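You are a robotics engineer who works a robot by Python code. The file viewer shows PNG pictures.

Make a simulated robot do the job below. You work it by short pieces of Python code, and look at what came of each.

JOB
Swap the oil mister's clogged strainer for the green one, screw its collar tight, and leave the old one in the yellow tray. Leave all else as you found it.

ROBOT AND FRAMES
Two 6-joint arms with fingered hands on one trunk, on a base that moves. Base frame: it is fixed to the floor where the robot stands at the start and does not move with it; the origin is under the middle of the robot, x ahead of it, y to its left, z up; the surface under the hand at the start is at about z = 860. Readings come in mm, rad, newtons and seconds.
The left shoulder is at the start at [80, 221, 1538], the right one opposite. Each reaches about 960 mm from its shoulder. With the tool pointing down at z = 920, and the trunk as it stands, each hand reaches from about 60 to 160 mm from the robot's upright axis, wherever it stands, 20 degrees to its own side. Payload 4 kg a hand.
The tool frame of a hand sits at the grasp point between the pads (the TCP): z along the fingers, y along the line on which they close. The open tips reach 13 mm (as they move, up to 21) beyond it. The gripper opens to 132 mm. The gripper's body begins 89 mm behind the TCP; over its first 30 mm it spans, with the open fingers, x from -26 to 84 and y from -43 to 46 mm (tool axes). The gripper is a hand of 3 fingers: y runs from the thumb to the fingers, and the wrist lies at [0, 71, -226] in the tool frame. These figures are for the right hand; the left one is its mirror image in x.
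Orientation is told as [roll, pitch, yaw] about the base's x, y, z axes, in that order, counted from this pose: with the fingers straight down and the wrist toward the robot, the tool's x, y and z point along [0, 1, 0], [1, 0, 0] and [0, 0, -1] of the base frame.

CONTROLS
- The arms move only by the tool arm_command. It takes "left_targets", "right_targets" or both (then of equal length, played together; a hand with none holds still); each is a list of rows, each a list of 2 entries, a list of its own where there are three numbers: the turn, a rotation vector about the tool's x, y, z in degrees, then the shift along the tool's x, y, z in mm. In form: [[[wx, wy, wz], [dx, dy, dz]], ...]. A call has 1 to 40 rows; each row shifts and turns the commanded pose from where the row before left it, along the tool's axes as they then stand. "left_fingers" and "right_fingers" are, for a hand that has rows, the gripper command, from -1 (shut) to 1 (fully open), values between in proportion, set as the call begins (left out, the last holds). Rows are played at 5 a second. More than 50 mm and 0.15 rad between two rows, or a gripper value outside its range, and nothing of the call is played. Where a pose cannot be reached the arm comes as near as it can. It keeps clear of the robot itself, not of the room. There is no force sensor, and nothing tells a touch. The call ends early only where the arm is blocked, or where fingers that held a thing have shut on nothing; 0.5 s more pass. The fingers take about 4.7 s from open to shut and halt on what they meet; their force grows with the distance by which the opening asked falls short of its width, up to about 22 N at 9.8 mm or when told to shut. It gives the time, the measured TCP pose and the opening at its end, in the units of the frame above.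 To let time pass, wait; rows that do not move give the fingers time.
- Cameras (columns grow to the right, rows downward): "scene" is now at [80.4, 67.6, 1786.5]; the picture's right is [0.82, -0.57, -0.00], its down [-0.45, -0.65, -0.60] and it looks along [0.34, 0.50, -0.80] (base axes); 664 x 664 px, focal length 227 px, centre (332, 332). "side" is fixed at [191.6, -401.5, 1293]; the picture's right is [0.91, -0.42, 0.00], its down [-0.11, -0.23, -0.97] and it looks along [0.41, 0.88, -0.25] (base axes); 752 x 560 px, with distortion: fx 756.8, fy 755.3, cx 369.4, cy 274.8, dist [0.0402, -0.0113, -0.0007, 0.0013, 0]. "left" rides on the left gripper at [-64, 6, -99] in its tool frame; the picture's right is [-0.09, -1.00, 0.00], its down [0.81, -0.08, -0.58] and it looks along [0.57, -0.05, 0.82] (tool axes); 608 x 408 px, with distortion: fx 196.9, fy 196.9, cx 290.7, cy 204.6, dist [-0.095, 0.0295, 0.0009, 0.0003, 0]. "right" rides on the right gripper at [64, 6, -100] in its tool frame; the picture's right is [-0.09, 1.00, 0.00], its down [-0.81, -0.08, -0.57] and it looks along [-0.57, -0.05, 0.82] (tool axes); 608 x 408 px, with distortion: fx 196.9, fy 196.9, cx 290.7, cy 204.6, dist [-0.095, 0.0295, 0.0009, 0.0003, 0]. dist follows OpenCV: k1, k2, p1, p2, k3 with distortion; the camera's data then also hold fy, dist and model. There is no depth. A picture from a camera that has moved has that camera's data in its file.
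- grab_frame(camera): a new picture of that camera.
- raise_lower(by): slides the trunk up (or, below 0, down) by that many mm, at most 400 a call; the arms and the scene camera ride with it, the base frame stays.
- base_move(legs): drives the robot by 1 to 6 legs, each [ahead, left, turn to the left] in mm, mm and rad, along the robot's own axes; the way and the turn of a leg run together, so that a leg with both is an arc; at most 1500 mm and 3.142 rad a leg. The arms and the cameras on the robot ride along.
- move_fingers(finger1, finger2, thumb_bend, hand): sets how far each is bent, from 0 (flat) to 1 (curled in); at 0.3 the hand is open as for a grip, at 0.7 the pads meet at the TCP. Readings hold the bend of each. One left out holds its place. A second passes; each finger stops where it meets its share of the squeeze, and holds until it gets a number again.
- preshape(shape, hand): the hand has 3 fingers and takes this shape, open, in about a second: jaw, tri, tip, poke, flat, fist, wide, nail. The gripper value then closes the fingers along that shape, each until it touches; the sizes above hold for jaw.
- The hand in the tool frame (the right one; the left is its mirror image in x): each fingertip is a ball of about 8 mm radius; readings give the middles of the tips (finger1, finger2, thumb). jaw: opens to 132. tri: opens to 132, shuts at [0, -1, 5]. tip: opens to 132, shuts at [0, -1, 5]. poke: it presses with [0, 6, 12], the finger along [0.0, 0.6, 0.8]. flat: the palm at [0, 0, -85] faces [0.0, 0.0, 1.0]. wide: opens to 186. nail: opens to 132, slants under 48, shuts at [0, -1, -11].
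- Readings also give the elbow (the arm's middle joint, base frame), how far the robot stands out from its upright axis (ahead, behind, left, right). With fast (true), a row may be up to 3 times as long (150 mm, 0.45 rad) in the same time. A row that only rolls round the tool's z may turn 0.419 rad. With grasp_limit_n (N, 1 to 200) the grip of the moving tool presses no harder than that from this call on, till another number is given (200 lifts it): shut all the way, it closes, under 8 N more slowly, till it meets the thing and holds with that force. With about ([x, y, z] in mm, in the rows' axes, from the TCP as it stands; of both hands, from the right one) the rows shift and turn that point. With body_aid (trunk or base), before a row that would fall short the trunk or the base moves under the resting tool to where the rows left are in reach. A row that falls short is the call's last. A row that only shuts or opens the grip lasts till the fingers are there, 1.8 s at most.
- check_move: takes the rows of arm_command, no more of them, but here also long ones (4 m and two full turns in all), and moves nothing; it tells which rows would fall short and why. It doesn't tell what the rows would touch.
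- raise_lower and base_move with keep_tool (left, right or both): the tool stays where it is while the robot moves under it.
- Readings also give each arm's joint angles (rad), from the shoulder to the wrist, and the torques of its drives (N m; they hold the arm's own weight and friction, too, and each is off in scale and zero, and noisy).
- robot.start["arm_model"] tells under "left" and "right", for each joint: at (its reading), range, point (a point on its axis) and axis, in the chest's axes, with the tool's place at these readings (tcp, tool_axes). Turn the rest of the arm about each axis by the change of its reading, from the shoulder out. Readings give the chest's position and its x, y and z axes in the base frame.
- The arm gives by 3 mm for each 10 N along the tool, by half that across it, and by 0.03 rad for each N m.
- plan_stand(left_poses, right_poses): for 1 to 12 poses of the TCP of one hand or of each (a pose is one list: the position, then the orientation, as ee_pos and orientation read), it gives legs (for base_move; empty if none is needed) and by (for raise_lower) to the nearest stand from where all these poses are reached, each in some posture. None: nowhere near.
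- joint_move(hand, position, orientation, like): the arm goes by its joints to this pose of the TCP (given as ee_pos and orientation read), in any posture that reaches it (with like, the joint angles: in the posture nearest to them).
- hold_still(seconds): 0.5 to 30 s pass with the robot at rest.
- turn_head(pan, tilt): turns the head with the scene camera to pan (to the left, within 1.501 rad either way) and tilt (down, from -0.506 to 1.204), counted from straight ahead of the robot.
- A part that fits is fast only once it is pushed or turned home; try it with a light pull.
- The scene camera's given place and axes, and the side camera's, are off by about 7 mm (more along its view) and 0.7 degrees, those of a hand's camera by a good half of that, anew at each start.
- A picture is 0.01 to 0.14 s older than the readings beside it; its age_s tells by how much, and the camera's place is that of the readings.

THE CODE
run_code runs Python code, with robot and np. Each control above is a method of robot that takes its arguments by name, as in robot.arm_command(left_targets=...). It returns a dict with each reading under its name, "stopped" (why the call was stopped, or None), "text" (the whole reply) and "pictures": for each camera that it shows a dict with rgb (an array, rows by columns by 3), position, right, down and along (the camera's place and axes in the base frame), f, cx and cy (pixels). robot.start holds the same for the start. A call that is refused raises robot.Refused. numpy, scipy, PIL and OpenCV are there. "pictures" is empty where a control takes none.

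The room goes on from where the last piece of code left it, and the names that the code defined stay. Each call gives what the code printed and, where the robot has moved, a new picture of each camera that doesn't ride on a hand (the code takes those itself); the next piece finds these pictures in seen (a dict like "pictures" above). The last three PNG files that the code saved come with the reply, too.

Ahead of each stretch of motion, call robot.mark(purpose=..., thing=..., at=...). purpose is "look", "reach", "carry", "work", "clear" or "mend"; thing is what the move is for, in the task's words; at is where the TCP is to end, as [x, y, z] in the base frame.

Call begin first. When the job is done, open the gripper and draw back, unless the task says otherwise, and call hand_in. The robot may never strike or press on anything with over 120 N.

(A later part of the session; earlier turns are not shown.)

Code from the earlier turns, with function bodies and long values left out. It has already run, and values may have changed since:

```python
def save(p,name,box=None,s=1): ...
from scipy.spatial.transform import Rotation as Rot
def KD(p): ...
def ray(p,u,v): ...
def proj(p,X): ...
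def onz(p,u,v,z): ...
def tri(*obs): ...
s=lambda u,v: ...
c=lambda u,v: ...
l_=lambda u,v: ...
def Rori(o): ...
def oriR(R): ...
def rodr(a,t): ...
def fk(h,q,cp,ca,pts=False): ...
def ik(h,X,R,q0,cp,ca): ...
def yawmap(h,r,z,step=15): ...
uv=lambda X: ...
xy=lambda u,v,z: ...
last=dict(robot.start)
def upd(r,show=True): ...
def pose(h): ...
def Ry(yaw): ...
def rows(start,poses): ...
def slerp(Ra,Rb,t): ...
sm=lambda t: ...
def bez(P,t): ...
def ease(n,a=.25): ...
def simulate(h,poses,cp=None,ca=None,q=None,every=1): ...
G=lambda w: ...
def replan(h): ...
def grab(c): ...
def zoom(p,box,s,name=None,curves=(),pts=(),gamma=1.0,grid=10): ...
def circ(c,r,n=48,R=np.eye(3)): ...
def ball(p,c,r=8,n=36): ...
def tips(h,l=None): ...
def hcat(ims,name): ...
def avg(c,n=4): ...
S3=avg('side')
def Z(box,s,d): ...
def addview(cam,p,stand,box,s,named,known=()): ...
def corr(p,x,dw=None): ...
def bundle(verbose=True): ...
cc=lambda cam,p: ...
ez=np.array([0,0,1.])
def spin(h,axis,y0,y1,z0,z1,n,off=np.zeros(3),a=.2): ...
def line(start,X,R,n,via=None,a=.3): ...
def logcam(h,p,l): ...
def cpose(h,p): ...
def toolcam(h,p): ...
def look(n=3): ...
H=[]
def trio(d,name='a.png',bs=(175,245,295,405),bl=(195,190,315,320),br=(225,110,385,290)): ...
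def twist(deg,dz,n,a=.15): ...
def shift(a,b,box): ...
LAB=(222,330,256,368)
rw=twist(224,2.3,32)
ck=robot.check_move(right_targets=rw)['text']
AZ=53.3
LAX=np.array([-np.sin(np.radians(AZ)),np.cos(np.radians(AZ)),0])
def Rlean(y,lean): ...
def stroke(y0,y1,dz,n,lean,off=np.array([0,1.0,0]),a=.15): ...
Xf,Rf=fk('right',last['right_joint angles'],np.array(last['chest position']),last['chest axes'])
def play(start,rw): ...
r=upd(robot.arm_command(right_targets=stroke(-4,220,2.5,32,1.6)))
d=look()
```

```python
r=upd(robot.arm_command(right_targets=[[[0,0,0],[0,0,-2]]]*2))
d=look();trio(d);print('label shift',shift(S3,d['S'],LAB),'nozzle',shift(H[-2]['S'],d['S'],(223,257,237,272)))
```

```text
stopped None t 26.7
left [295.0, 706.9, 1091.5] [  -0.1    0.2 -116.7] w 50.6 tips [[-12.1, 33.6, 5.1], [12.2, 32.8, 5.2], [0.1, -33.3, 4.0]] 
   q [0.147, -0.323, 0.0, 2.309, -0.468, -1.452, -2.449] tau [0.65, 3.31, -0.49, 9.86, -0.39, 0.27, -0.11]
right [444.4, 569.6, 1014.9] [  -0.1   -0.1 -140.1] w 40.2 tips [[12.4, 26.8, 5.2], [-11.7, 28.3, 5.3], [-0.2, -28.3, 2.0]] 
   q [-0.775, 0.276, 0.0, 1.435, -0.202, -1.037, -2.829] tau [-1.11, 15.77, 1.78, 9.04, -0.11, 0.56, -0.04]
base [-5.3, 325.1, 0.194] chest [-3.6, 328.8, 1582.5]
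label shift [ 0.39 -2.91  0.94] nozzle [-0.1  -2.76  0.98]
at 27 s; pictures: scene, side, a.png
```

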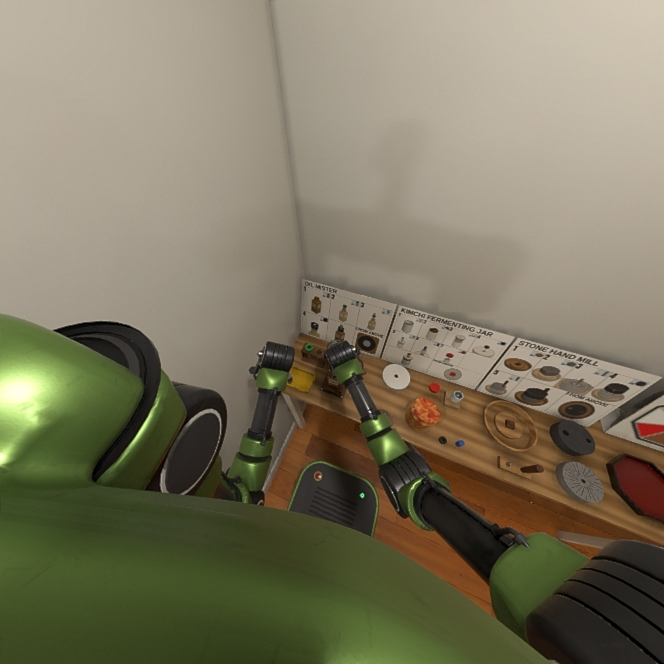

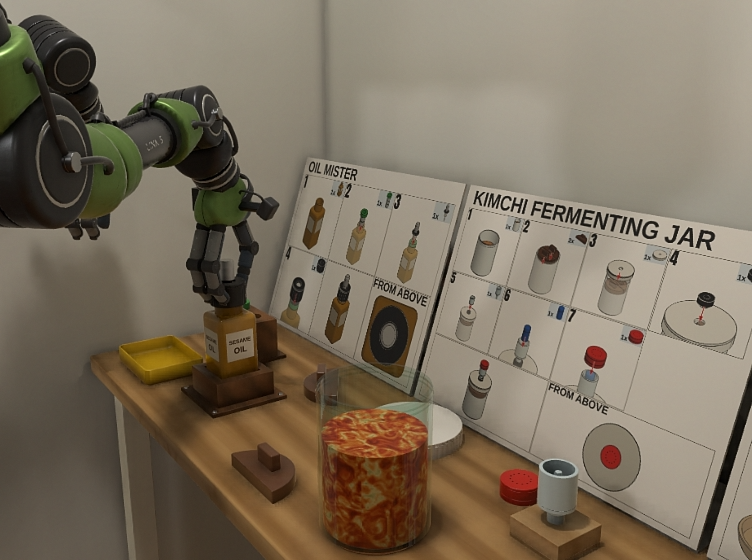

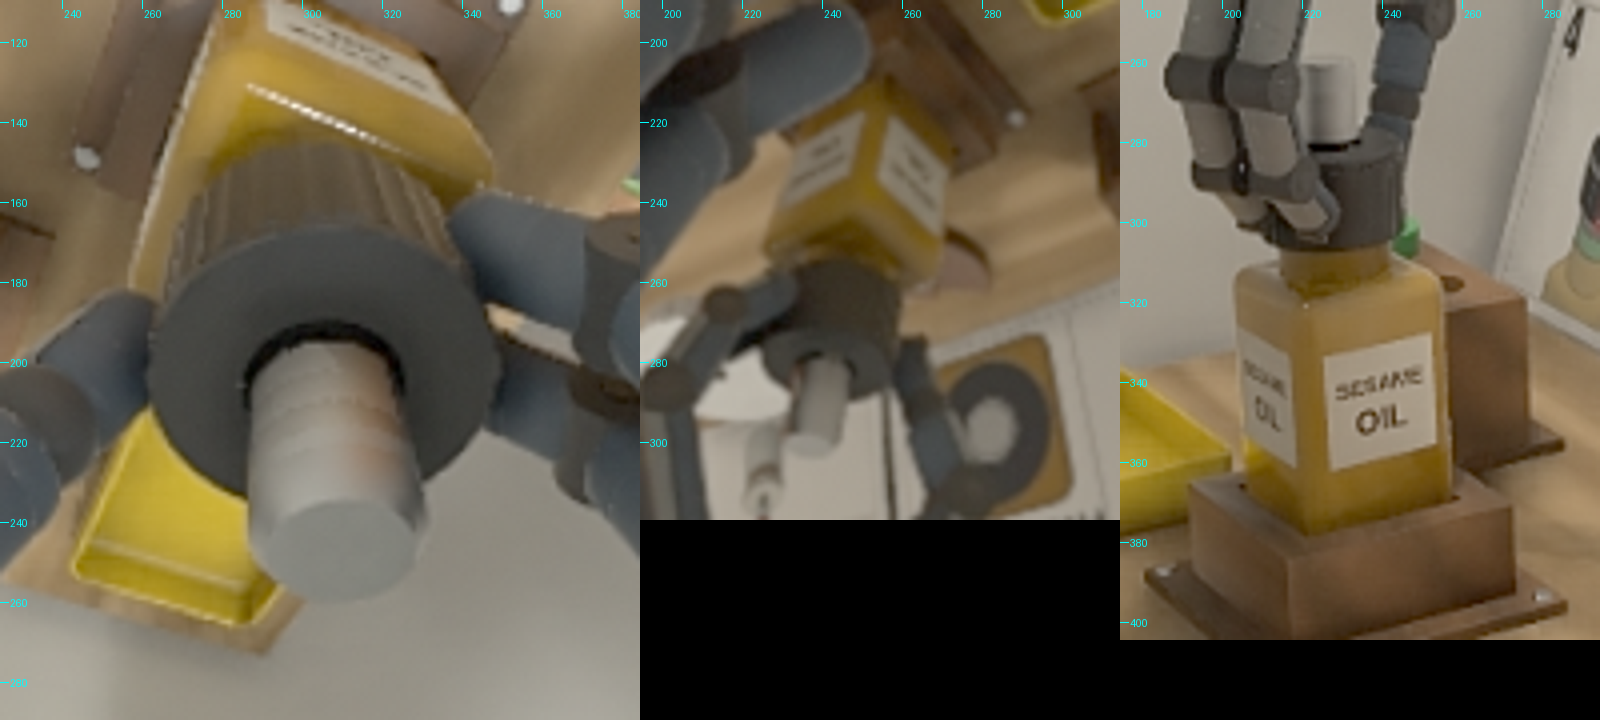

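```python
Z0=[[0,0,0],[0,0,0]]
def rewind(y0,y1,dz=0,off=np.array([0,1.0,0])):
    sg=np.sign(y1-y0);a=AZ-sg*57;b=AZ+sg*57
    def pure(deg,prof): prof=np.array(prof,float);return [[[0,0,-deg*k],[0,0,0]] for k in prof/prof.sum()]
    dX=ez*dz-(Ry(y1)-Ry(y0))@off
    mid=rows((np.zeros(3),Ry(a)),[(dX*t,Rlean(a+(b-a)*t,1.8)) for t in np.arange(1,15)/14])
    return pure(a-y0,[7,14,19,21,20,17,12])+mid+pure(y1-b,[12,17,20,21,19,14,7])
upd(robot.arm_command(right_targets=[[[0,0,0],[0,0,2.1]]]*2),False)
rw=rewind(220,-114);ck=robot.check_move(right_targets=rw)['text'];print(ck)
if ck.startswith('every row'):
    r=upd(robot.arm_command(right_targets=[Z0]+rw,right_fingers=G(60)))
    d=look();trio(d);print('label shift',shift(S3,d['S'],LAB),'collar in hand cam',shift(H[1]['R'],d['R'],(280,180,332,200)))
```

```text
every row is in reach
right fingertips at the last pose, as now bent (base frame): [[445.0, 541.0, 1008.0], [422.0, 550.0, 1008.0], [456.0, 596.0, 1010.0]]
stopped None t 34.6
left [294.9, 706.7, 1091.5] [  -0.1    0.2 -116.7] w 50.6 tips [[-12.1, 33.6, 5.1], [12.2, 32.8, 5.2], [0.1, -33.3, 4.0]] 
   q [0.147, -0.323, 0.0, 2.307, -0.468, -1.452, -2.449] tau [0.52, 3.32, -0.22, 9.62, -0.33, 0.28, -0.19]
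right [444.9, 571.0, 1013.3] [  -0.1    0.1 -113.6] w 59.4 tips [[12.3, 37.8, 5.6], [-12.3, 37.6, 5.1], [0.4, -38.1, 3.6]] 
   q [-0.709, 0.276, 0.0, 1.426, 0.19, -1.025, 2.845] tau [-0.78, 12.91, 1.29, 6.18, 0.21, 0.37, 0.03]
base [-5.3, 325.1, 0.194] chest [-4.1, 328.5, 1582.5]
label shift [ 0.71 -0.13  0.96] collar in hand cam [-0.13 -3.22  0.97]
at 35 s; pictures: scene, side, a.png
```

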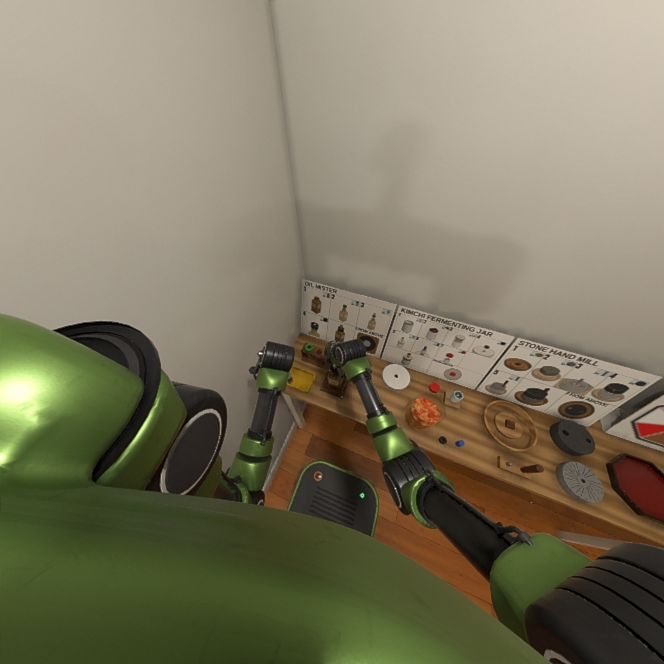

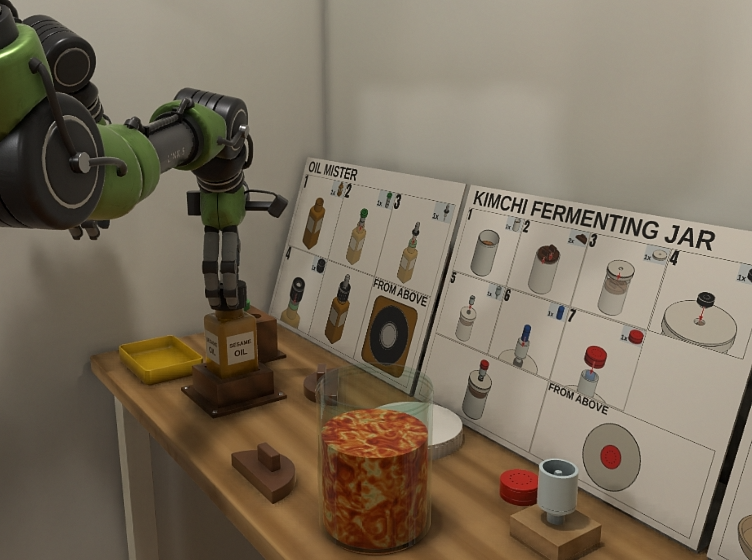

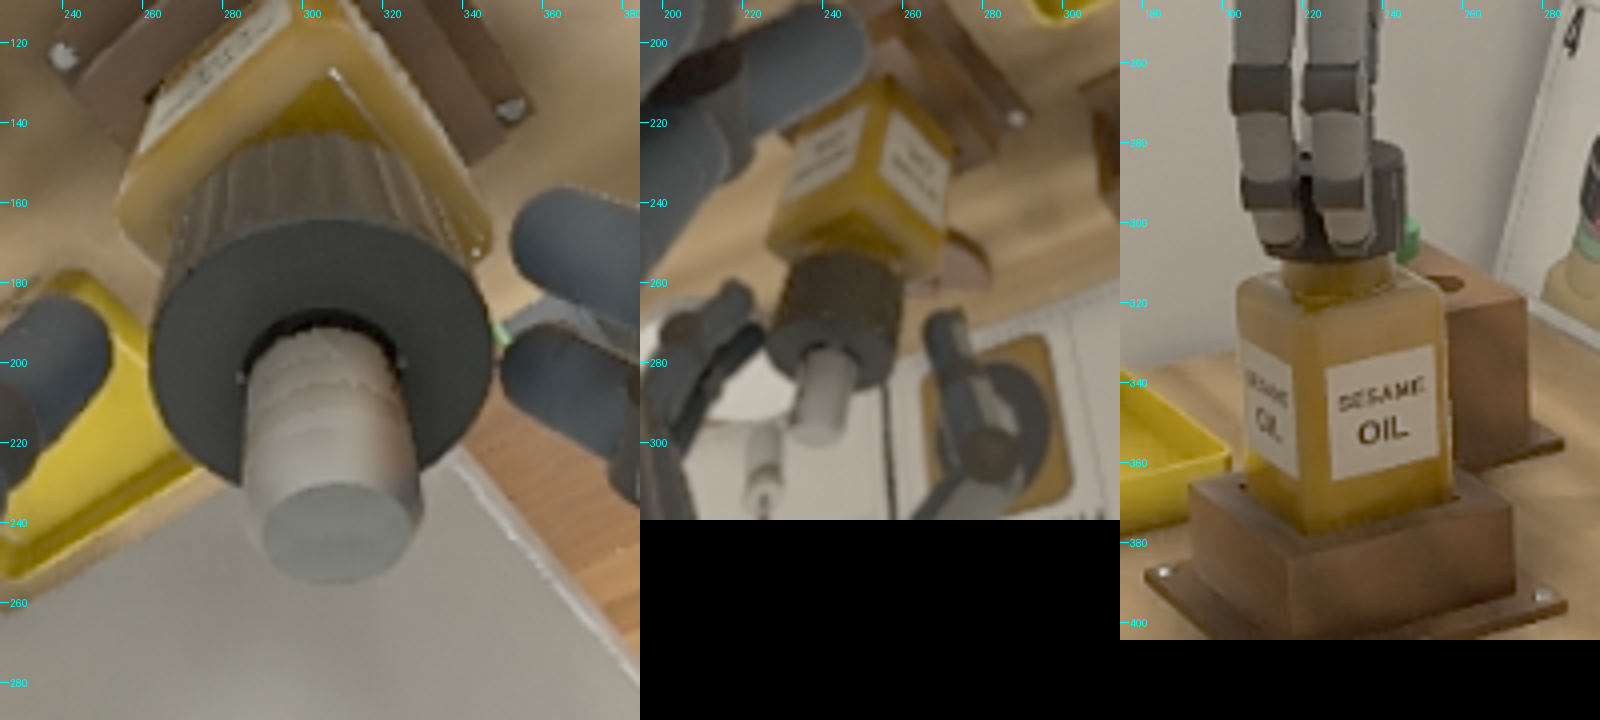

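```python
r=upd(robot.arm_command(right_targets=[[[0,0,0],[0.6,0,2.2]],Z0,Z0,Z0],right_fingers=-1),False);print(last['right_width'],last['right_fingertips'])
dg=look(2)
r=upd(robot.arm_command(right_targets=stroke(-114,-4,3.2,16,0)))
d=look();trio(d);print('label shift',shift(S3,d['S'],LAB),'collar in hand cam',shift(H[0]['R'],d['R'],(280,160,332,190)))
```

```text
40.6 [[12.0, 27.2, 4.9], [-12.4, 28.5, 4.7], [0.5, -27.7, 3.6]]
stopped None t 39.9
left [294.9, 706.9, 1091.5] [  -0.1    0.2 -116.7] w 50.6 tips [[-12.1, 33.6, 5.1], [12.2, 32.8, 5.2], [0.1, -33.3, 4.0]] 
   q [0.145, -0.325, 0.0, 2.311, -0.469, -1.452, -2.449] tau [-0.1, 3.36, -0.65, 9.92, -0.36, 0.35, -0.11]
right [443.3, 569.4, 1012.5] [ 0.2  0.  -4.1] w 40.3 tips [[12.0, 27.2, 4.9], [-12.4, 28.5, 4.7], [0.5, -27.7, 3.6]] 
   q [-0.639, 0.628, 0.0, 0.871, 0.569, -1.915, 0.984] tau [-0.29, 20.24, 1.72, 5.79, 0.79, -0.66, -0.01]
base [-5.3, 325.1, 0.194] chest [-3.0, 328.8, 1582.7]
label shift [ 0.76 -1.22  0.94] collar in hand cam [1.15 0.93 0.85]
at 40 s; pictures: scene, side, a.png
```

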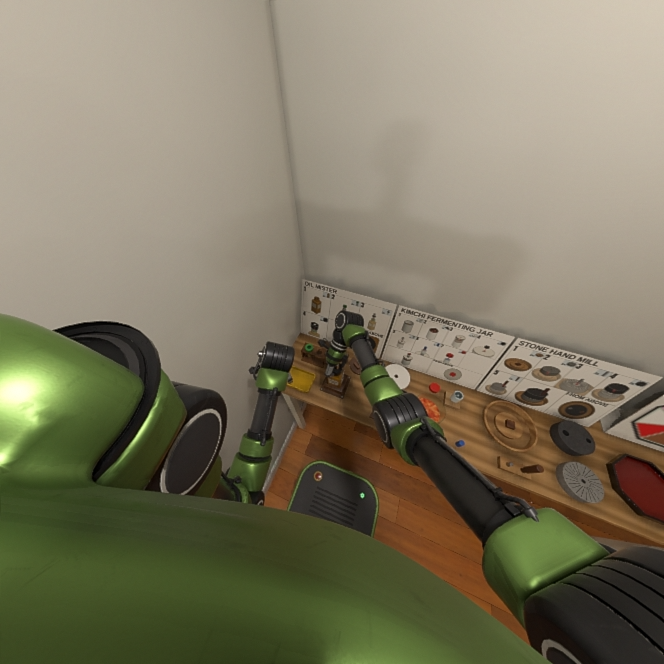

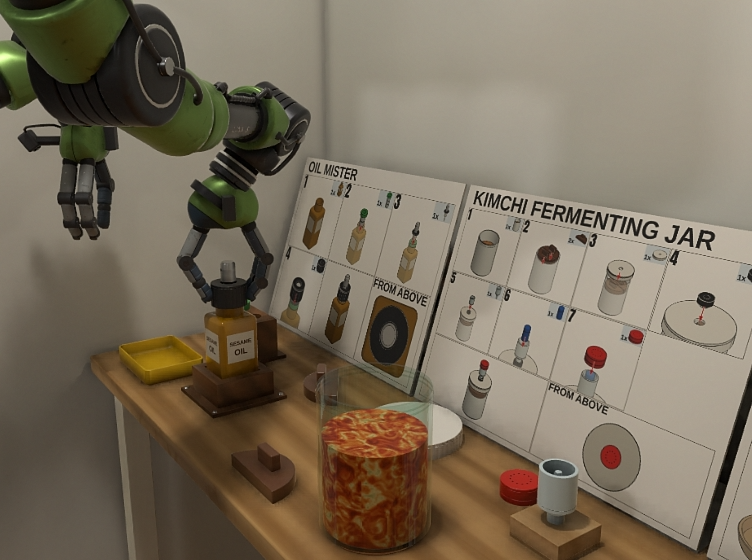

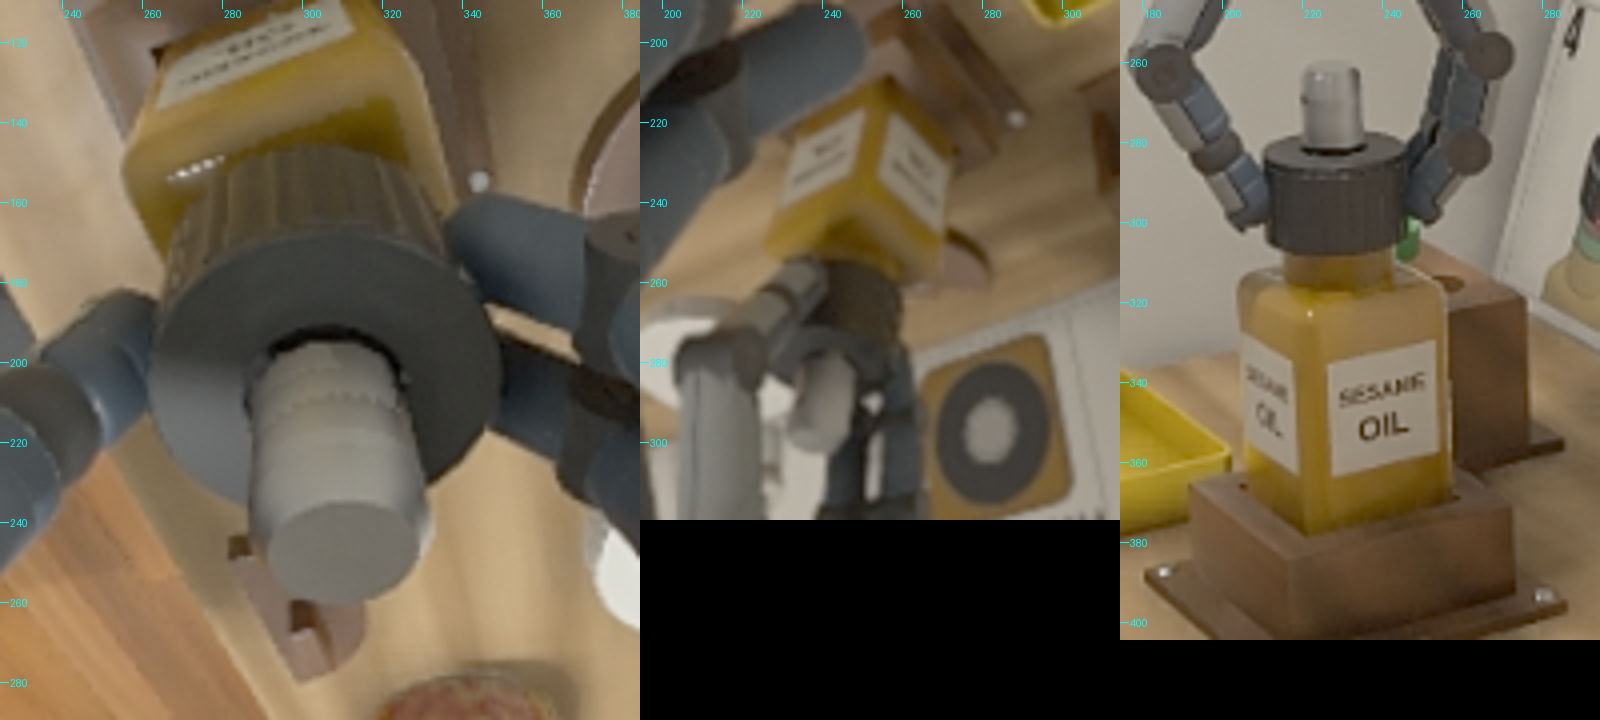

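```python
print(last['trunk travel left (down, up)'])
for lean in (1.2,1.6,2,2.5,3,3.5):
    print(lean,robot.check_move(right_targets=stroke(-4,220,1.2,32,lean))['text'].split('\n')[0][:150])
Xf,Rf=fk('right',last['right_joint angles'],np.array(last['chest position']),last['chest axes'])
for lean,dzc in ((1.6,0),(3,0),(1.6,5)):
    print(lean,dzc);simulate('right',play((Xf,Rf),stroke(-4,220,1.2,32,lean))[6:13:2],cp=np.array(last['chest position'])+ez*dzc)
```

```text
[-835.0, 5.0]
1.2 every row is in reach
1.6 every row is in reach
2 every row is in reach
2.5 every row is in reach
3 every row is in reach
3.5 right hand would fall short: row 9 (row 9: the arm is stretched; short by 2.0 mm and 0.07 rad; another posture of the arm reaches the last pose; with 
1.6 0
0 [ 441.  566. 1014.] [-0.  1. 37.] [-0.71  0.85  0.45  0.18 -2.01  0.27] 0.014
1 [ 441.  566. 1014.] [ 0.  1. 53.] [-0.74  0.87  0.4   0.01 -2.01  0.01] 0.012
2 [ 441.  566. 1014.] [ 0.  1. 69.] [-0.77  0.85  0.44 -0.16 -2.01 -0.25] 0.015
3 [ 442.  566. 1014.] [ 1.  1. 84.] [-0.8   0.78  0.59 -0.33 -2.01 -0.53] 0.013
3 0
0 [ 441.  566. 1014.] [-1.  3. 37.] [-0.71  0.87  0.42  0.18 -2.01  0.27] 0.0
1 [ 441.  566. 1014.] [ 0.  3. 53.] [-0.74  0.91  0.34  0.01 -1.99  0.01] 0.0
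2 [ 441.  566. 1014.] [ 1.  3. 69.] [-0.77  0.87  0.41 -0.16 -2.01 -0.25] 0.0
3 [ 442.  566. 1015.] [ 1.  2. 84.] [-0.8   0.8   0.55 -0.33 -2.01 -0.53] 0.004
1.6 5
0 [ 441.  566. 1014.] [-0.  1. 37.] [-0.71  0.83  0.48  0.18 -2.01  0.27] 0.002
1 [ 441.  566. 1014.] [ 0.  1. 53.] [-0.74  0.86  0.43  0.01 -2.01  0.01] 0.001
2 [ 441.  566. 1014.] [ 0.  1. 69.] [-0.77  0.84  0.47 -0.16 -2.01 -0.25] 0.003
3 [ 442.  566. 1014.] [ 1.  1. 84.] [-0.8   0.77  0.6  -0.33 -2.   -0.53] 0.0
at 40 s; pictures: scene, side
```

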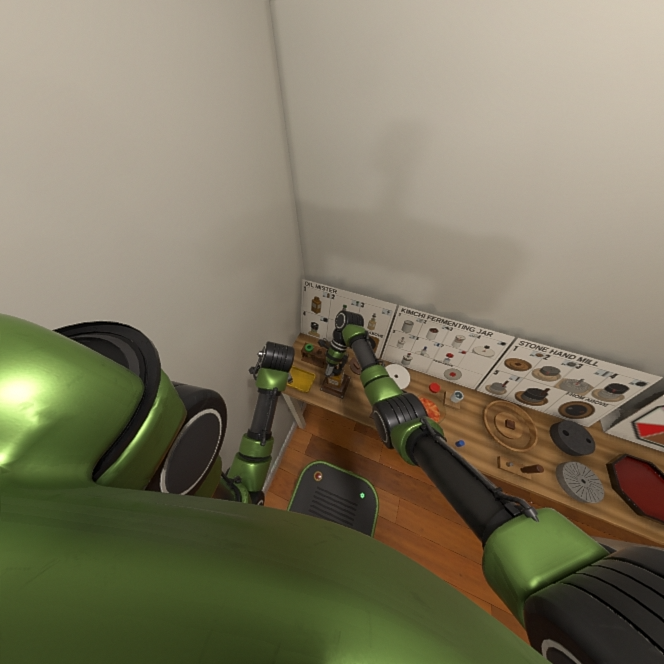

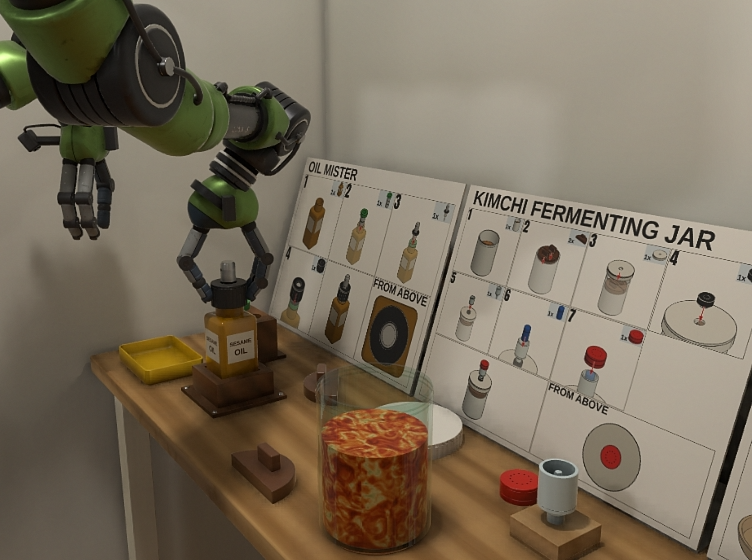

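```python
r=upd(robot.arm_command(right_targets=stroke(-4,220,2.0,32,2.0)))
d=look();trio(d);print('label shift',shift(S3,d['S'],LAB),'collar in hand cam',shift(H[-2]['R'],d['R'],(280,160,332,185)))
```

```text
stopped None t 47.0
left [294.9, 706.9, 1091.4] [  -0.1    0.2 -116.7] w 50.6 tips [[-12.1, 33.6, 5.1], [12.2, 32.8, 5.2], [0.1, -33.3, 4.0]] 
   q [0.147, -0.323, 0.0, 2.309, -0.468, -1.452, -2.449] tau [0.09, 3.57, -0.33, 9.23, -0.39, 0.23, -0.12]
right [444.6, 569.1, 1016.1] [   0.     0.1 -140. ] w 40.2 tips [[12.0, 27.2, 4.9], [-12.4, 28.5, 4.7], [0.5, -27.7, 3.6]] 
   q [-0.773, 0.274, 0.0, 1.435, -0.201, -1.033, -2.831] tau [-0.3, 15.79, 1.22, 7.66, -0.08, 0.6, -0.11]
base [-5.3, 325.1, 0.194] chest [-4.4, 328.0, 1582.6]
label shift [ 0.59 -1.82  0.94] collar in hand cam [ 0.14 -0.21  0.76]
at 47 s; pictures: scene, side, a.png
```

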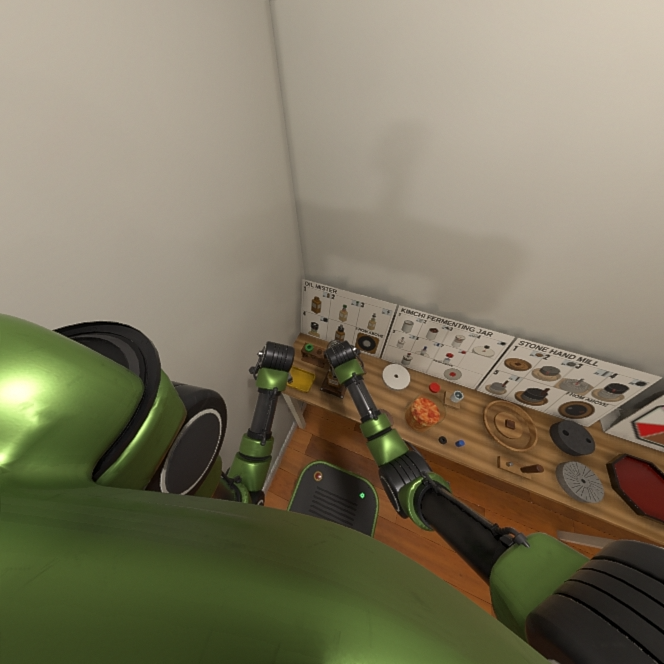

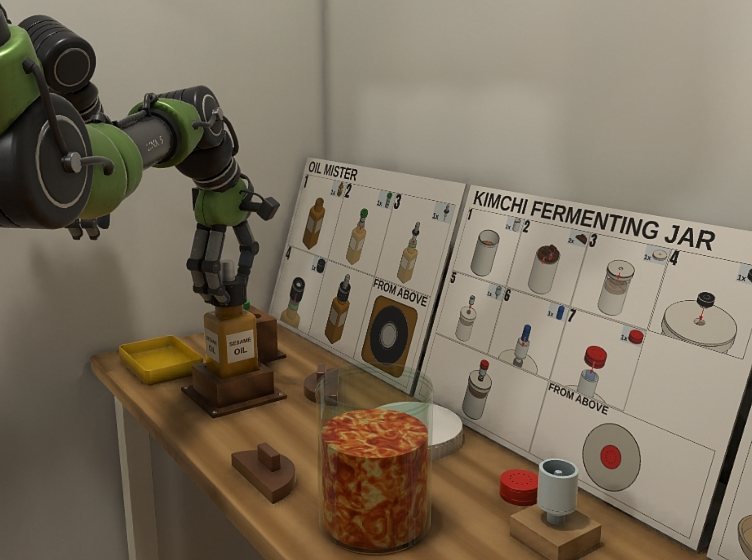

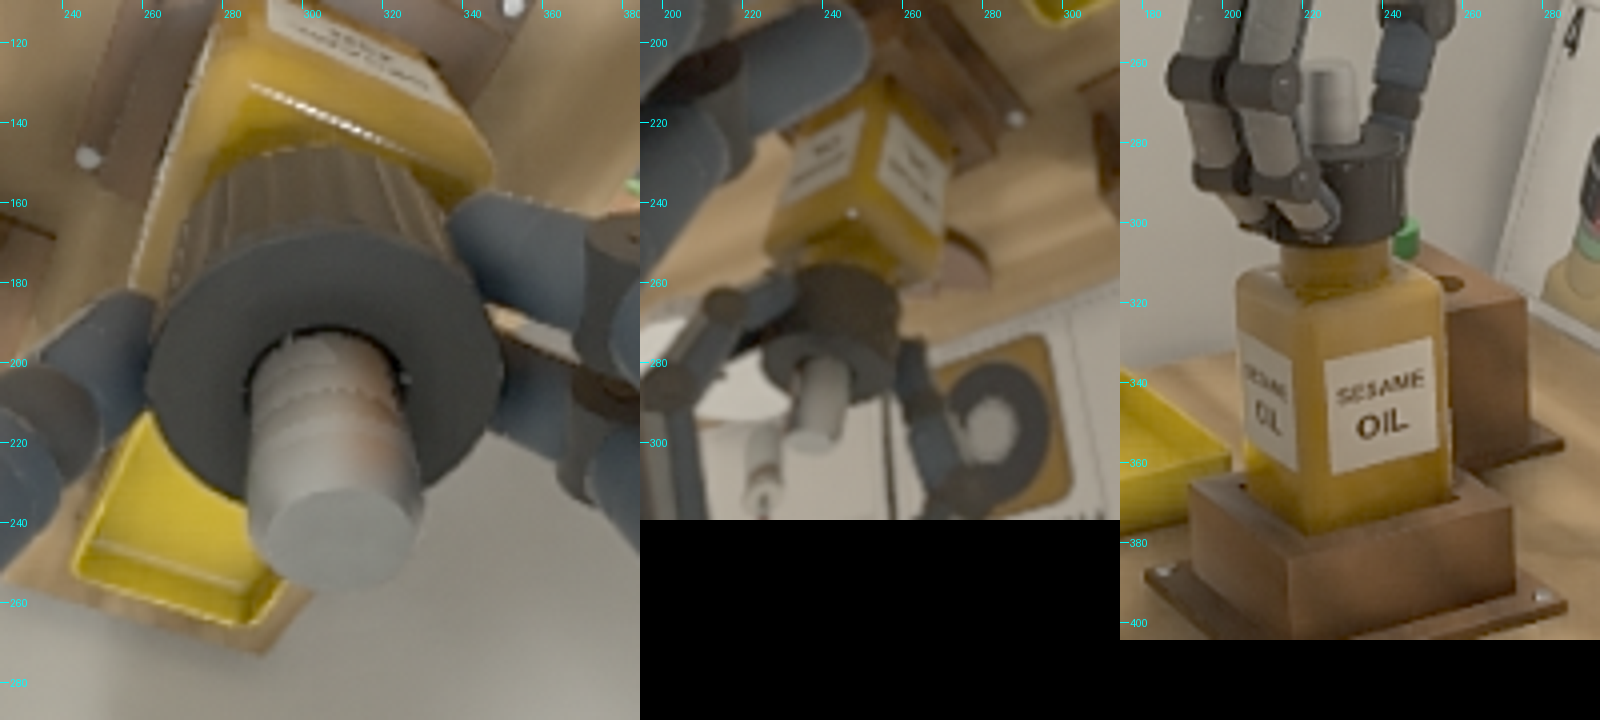

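```python
upd(robot.arm_command(right_targets=[[[0,0,0],[0,0,1.4]]]*2),False)
rw=rewind(220,-114);rw[0][1]=[0,0,4.2]
ck=robot.check_move(right_targets=rw)['text'];print(ck)
if ck.startswith('every row'):
    r=upd(robot.arm_command(right_targets=[Z0]+rw,right_fingers=G(60)))
    if r['stopped'] is None:
        d=look();trio(d,'b.png');print('label shift',shift(S3,d['S'],LAB))
        r=upd(robot.arm_command(right_targets=[Z0,Z0,Z0,Z0],right_fingers=-1),False);print(last['right_width'],last['right_fingertips'])
        r=upd(robot.arm_command(right_targets=stroke(-114,-30,3.6,13,0)))
        d=look();trio(d);print('label shift',shift(S3,d['S'],LAB))
```

```text
every row is in reach
right fingertips at the last pose, as now bent (base frame): [[445.0, 541.0, 1004.0], [423.0, 549.0, 1004.0], [457.0, 596.0, 1006.0]]
stopped None t 55.0
left [294.9, 706.7, 1091.5] [  -0.1    0.2 -116.7] w 50.6 tips [[-12.1, 33.6, 5.1], [12.2, 32.8, 5.2], [0.1, -33.3, 4.0]] 
   q [0.147, -0.323, 0.0, 2.307, -0.468, -1.452, -2.449] tau [0.39, 3.96, -0.66, 9.75, -0.4, 0.32, -0.1]
right [445.7, 569.4, 1008.8] [   0.     0.  -113.8] w 59.6 tips [[11.8, 38.0, 4.8], [-12.4, 38.6, 4.6], [-0.2, -39.3, 3.7]] 
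   q [-0.707, 0.278, 0.0, 1.415, 0.19, -1.016, 2.845] tau [-0.5, 12.53, 1.39, 6.51, 0.22, 0.41, 0.07]
base [-5.3, 325.1, 0.194] chest [-4.7, 327.7, 1582.6]
label shift [ 0.66 -0.2   0.96]
40.2 [[11.9, 26.7, 5.0], [-12.1, 28.3, 5.3], [0.3, -27.4, 2.8]]
stopped None t 60.1
left [294.8, 706.8, 1091.5] [  -0.1    0.2 -116.7] w 50.6 tips [[-12.1, 33.6, 5.1], [12.2, 32.8, 5.2], [0.1, -33.3, 4.0]] 
   q [0.147, -0.325, 0.0, 2.309, -0.468, -1.45, -2.449] tau [0.5, 3.46, -0.58, 9.6, -0.34, 0.23, -0.11]
right [443.8, 569.2, 1012.0] [  0.2  -0.1 -30. ] w 40.2 tips [[11.9, 26.7, 5.0], [-12.1, 28.3, 5.3], [0.3, -27.4, 2.8]] 
   q [-0.616, 0.52, 0.0, 1.054, 0.684, -1.719, 1.386] tau [-0.88, 16.94, 1.1, 5.01, 0.59, -0.43, -0.04]
base [-5.3, 325.1, 0.194] chest [-4.2, 327.9, 1582.6]
label shift [ 0.35 -0.15  0.93]
at 60 s; pictures: scene, side, b.png, a.png
```

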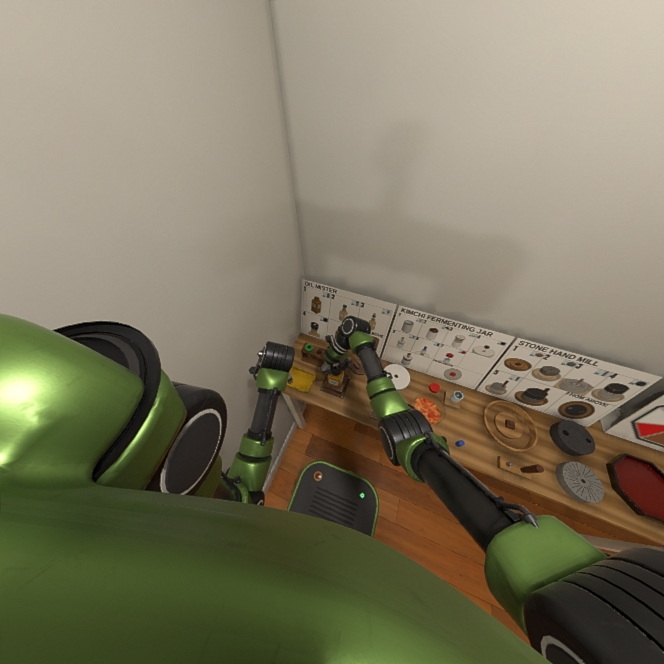

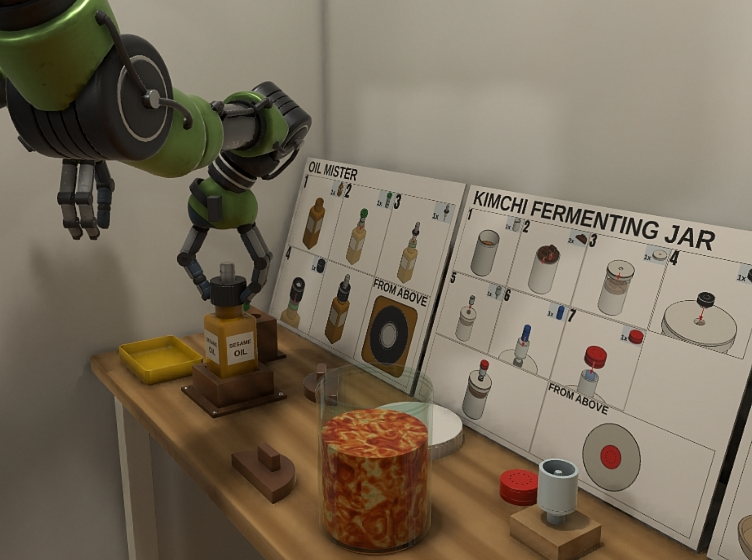

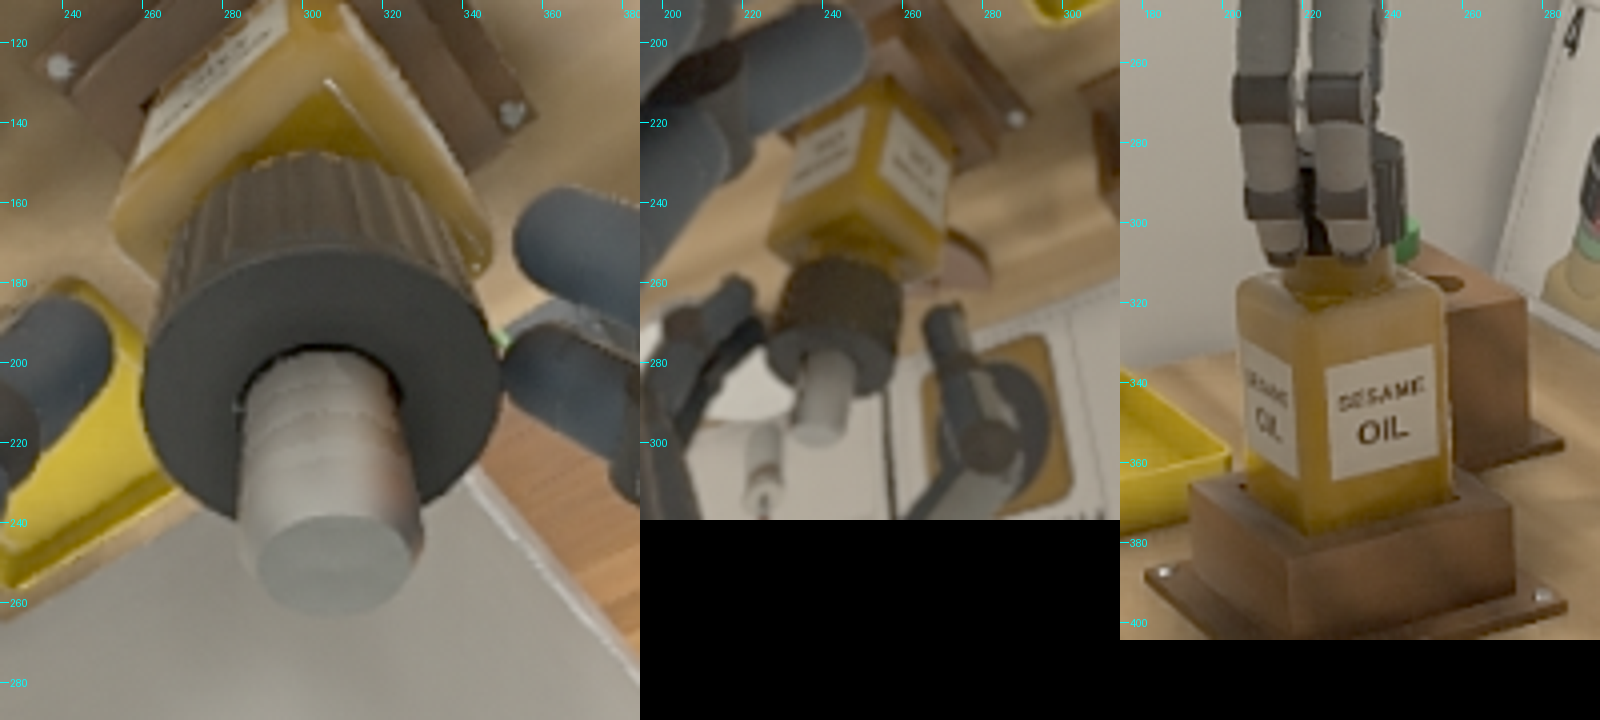

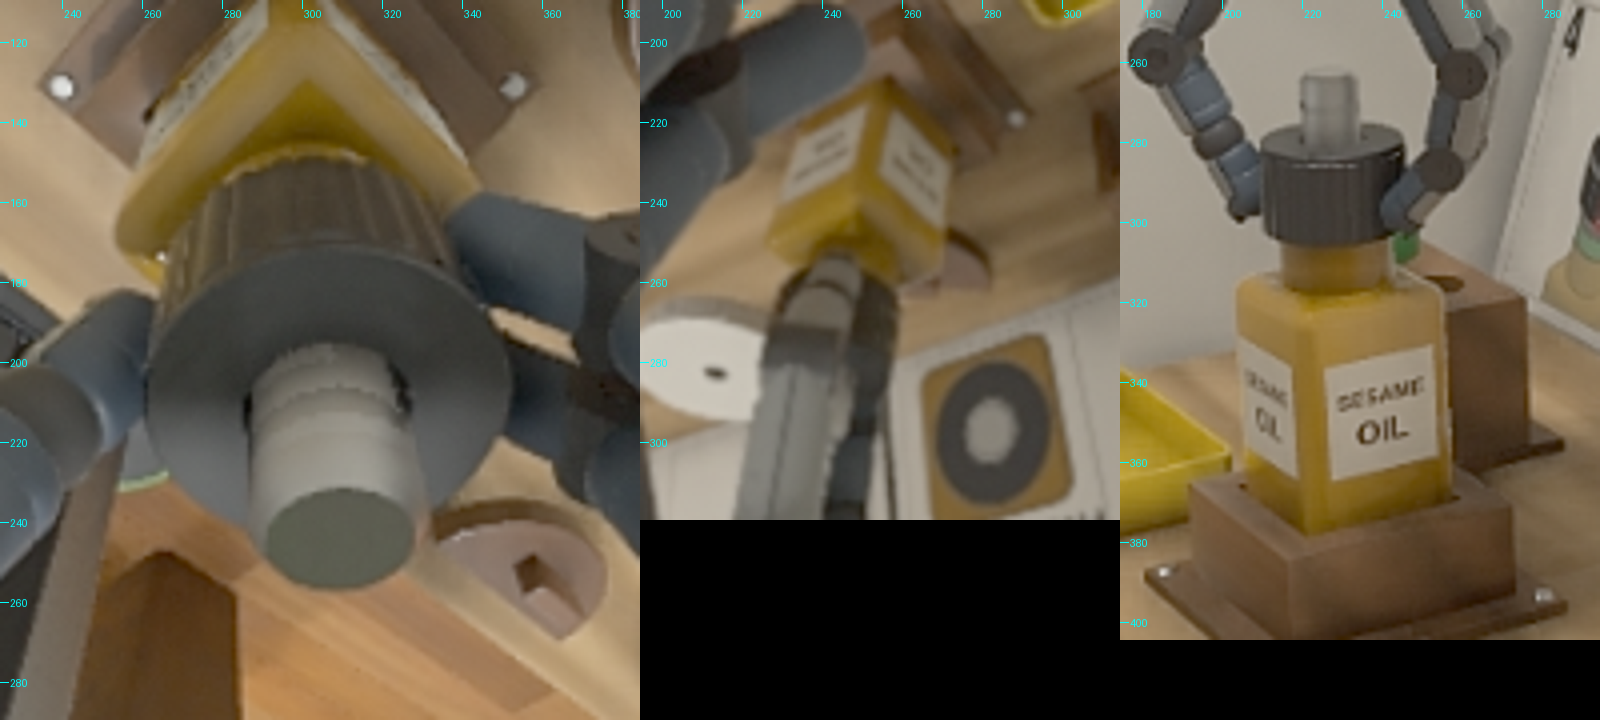

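```python
FREE=d
UP=lambda *a:[[[0,0,0],[0,0,-float(k)]] for k in a]
print(robot.check_move(right_targets=UP(10,10,10,10,10,10,12))['text'])
robot.mark(purpose='carry',thing="oil mister's collar",at=[444,569,1084])
r=upd(robot.arm_command(right_targets=UP(3,5,6,6,4)))
d=look();trio(d);print('label shift',shift(S3,d['S'],LAB))
```

```text
every row is in reach
right fingertips at the last pose, as now bent (base frame): [[474.0, 567.0, 1080.0], [462.0, 545.0, 1080.0], [420.0, 584.0, 1082.0]]
stopped None t 61.5
left [294.8, 706.8, 1091.5] [  -0.1    0.2 -116.7] w 50.6 tips [[-12.1, 33.6, 5.1], [12.2, 32.8, 5.2], [0.1, -33.3, 4.0]] 
   q [0.147, -0.325, 0.0, 2.309, -0.468, -1.45, -2.449] tau [0.47, 3.89, -0.77, 9.63, -0.45, 0.28, -0.12]
right [443.3, 569.2, 1035.2] [  0.2  -0.1 -30. ] w 40.2 tips [[11.9, 26.7, 5.0], [-12.1, 28.3, 5.3], [0.3, -27.4, 2.8]] 
   q [-0.616, 0.515, 0.0, 1.133, 0.691, -1.777, 1.433] tau [0.11, 16.81, 1.23, 6.47, 0.64, -0.32, 0.05]
base [-5.3, 325.1, 0.194] chest [-4.2, 328.0, 1582.6]
label shift [ 0.45 -0.13  0.92]
at 62 s; pictures: scene, side, a.png
```

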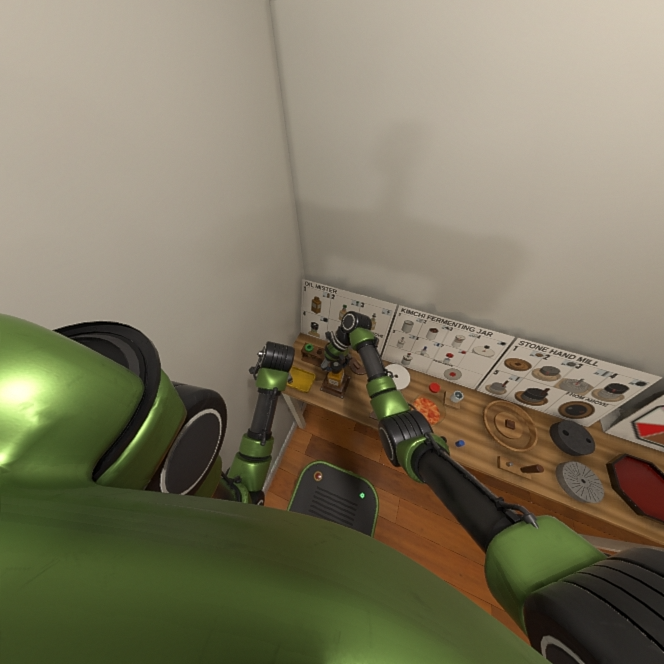

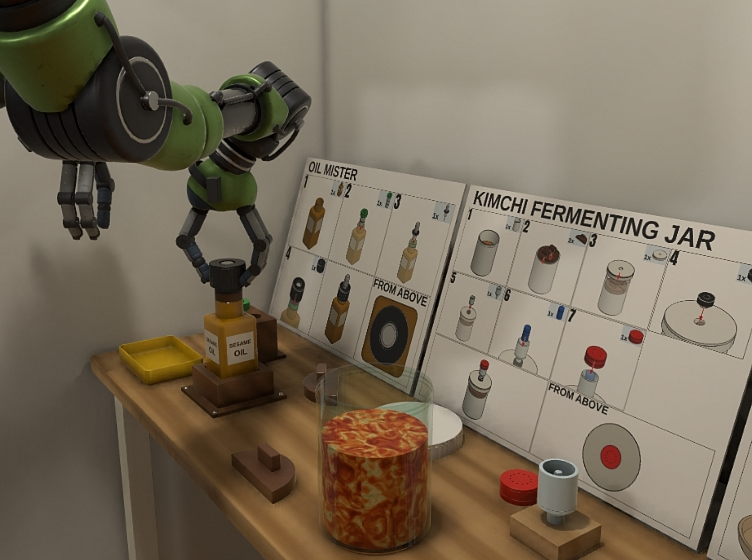

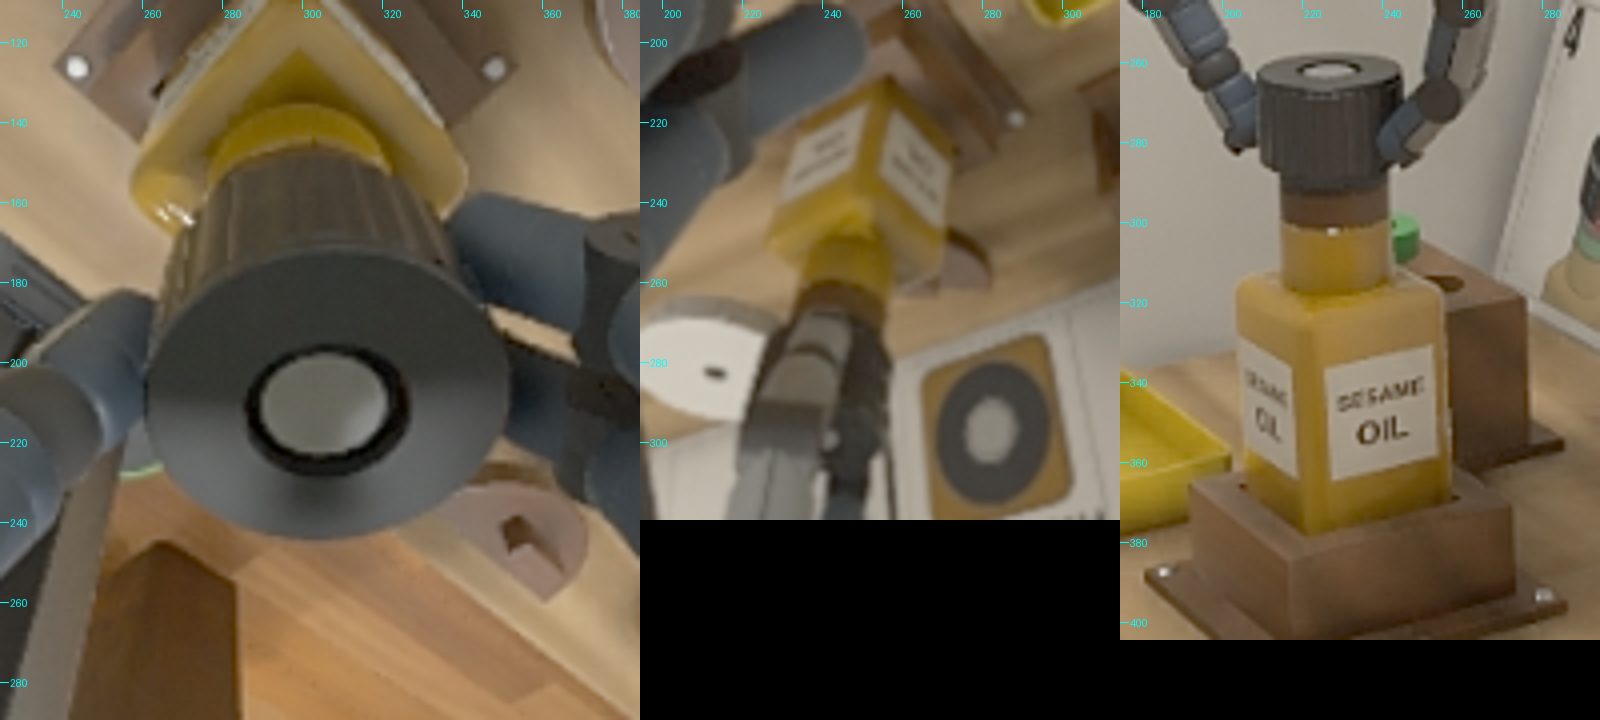

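```python
REFC=d
def est(h,d=None):
    d=d or H[-1];a=cpose(h,d['R' if h=='right' else 'L']);l=d['st']
    return (a[0]+np.array(l[h+'_ee_pos']))/2,slerp(a[1],Rori(l[h+'_orientation']),.5)
s0=est('right');cpn=np.array(last['chest position']);can=last['chest axes']
p1=[(s0[0]+ez*k,s0[1]) for k in (5,14,25,36,45)]
Xw=xy(640,270,1070);Xa=p1[-1][0]
qa,e=ik('right',Xa,s0[1],last['right_joint angles'],cpn,can);qb,e2=ik('right',Xw,Ry(200),[-.4,.3,0,1.5,-.2,-1.2,-2.8],cpn,can);print(qa,e,qb,e2)
p2=[]
n=35
Rfa=Rot.from_matrix(fk('right',qa,cpn,can)[1]).as_matrix()
for t in ease(n,.12):
    Xf,Rf=fk('right',qa+(qb-qa)*t,cpn,can)
    k=1-(1-t)**2.2
    p2.append((bez([Xa,Xa+ez*25,Xw+ez*15,Xw],k),Rot.from_matrix(Rf).as_matrix()))
p2[-1]=(Xw,Ry(200))
simulate('right',p1+p2,every=3)
rw=rows(s0,p1+p2);print(max(np.linalg.norm(a) for a,b in rw),max(np.linalg.norm(b) for a,b in rw))
print(robot.check_move(right_targets=rw)['text'])
```

```text
[-0.614  0.535  0.     1.222  0.711 -1.865  1.506] 4.693776280036673e-13 [-0.335  0.242  0.     1.636 -0.124 -1.192 -2.958] 2.8373248130209298e-08
0 [ 444.  569. 1040.] [  0.  -0. -30.] [-0.61  0.53  1.11  0.69 -1.78  1.43] 0.0
3 [ 444.  569. 1071.] [  0.  -0. -30.] [-0.61  0.53  1.2   0.71 -1.85  1.49] 0.0
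6 [ 445.  568. 1084.] [  5.  -2. -26.] [-0.61  0.49  1.31  0.7  -1.87  1.43] 0.0
9 [ 462.  545. 1091.] [ 19. -10. -14.] [-0.56  0.35  1.54  0.64 -1.9   1.07] 0.0
12 [ 491.  505. 1092.] [ 30. -23.  -1.] [-0.44  0.22  1.68  0.56 -1.89  0.57] 0.0
15 [ 520.  465. 1089.] [ 35. -38.  13.] [-0.29  0.14  1.72  0.49 -1.83  0.  ] 0.0
18 [ 544.  431. 1085.] [ 31. -53.  34.] [-0.16  0.13  1.67  0.43 -1.73 -0.55] 0.0
21 [ 561.  408. 1081.] [  8. -63.  71.] [-0.07  0.16  1.59  0.39 -1.62 -1.05] 0.0
24 [ 572.  393. 1077.] [-23. -59. 117.] [-0.03  0.21  1.53  0.35 -1.51 -1.49] 0.0
27 [ 577.  386. 1074.] [-35. -45. 146.] [-0.04  0.25  1.5   0.3  -1.42 -1.88] 0.0
30 [ 579.  383. 1072.] [-33. -29. 163.] [-0.09  0.27  1.53  0.22 -1.34 -2.23] 0.0
33 [ 580.  382. 1071.] [-24. -14. 177.] [-0.17  0.27  1.57  0.11 -1.28 -2.54] 0.0
36 [ 580.  382. 1070.] [  -9.   -3. -168.] [-0.27  0.25  1.62 -0.04 -1.22 -2.82] 0.0
39 [ 580.  382. 1070.] [   0.    0. -160.] [-0.34  0.24  1.64 -0.12 -1.19 -2.96] 0.0
8.333707443460364 17.268790735312255
every row is in reach
right fingertips at the last pose, as now bent (base frame): [[559.0, 362.0, 1066.0], [550.0, 385.0, 1066.0], [607.0, 393.0, 1068.0]]
at 62 s; pictures: scene, side
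```

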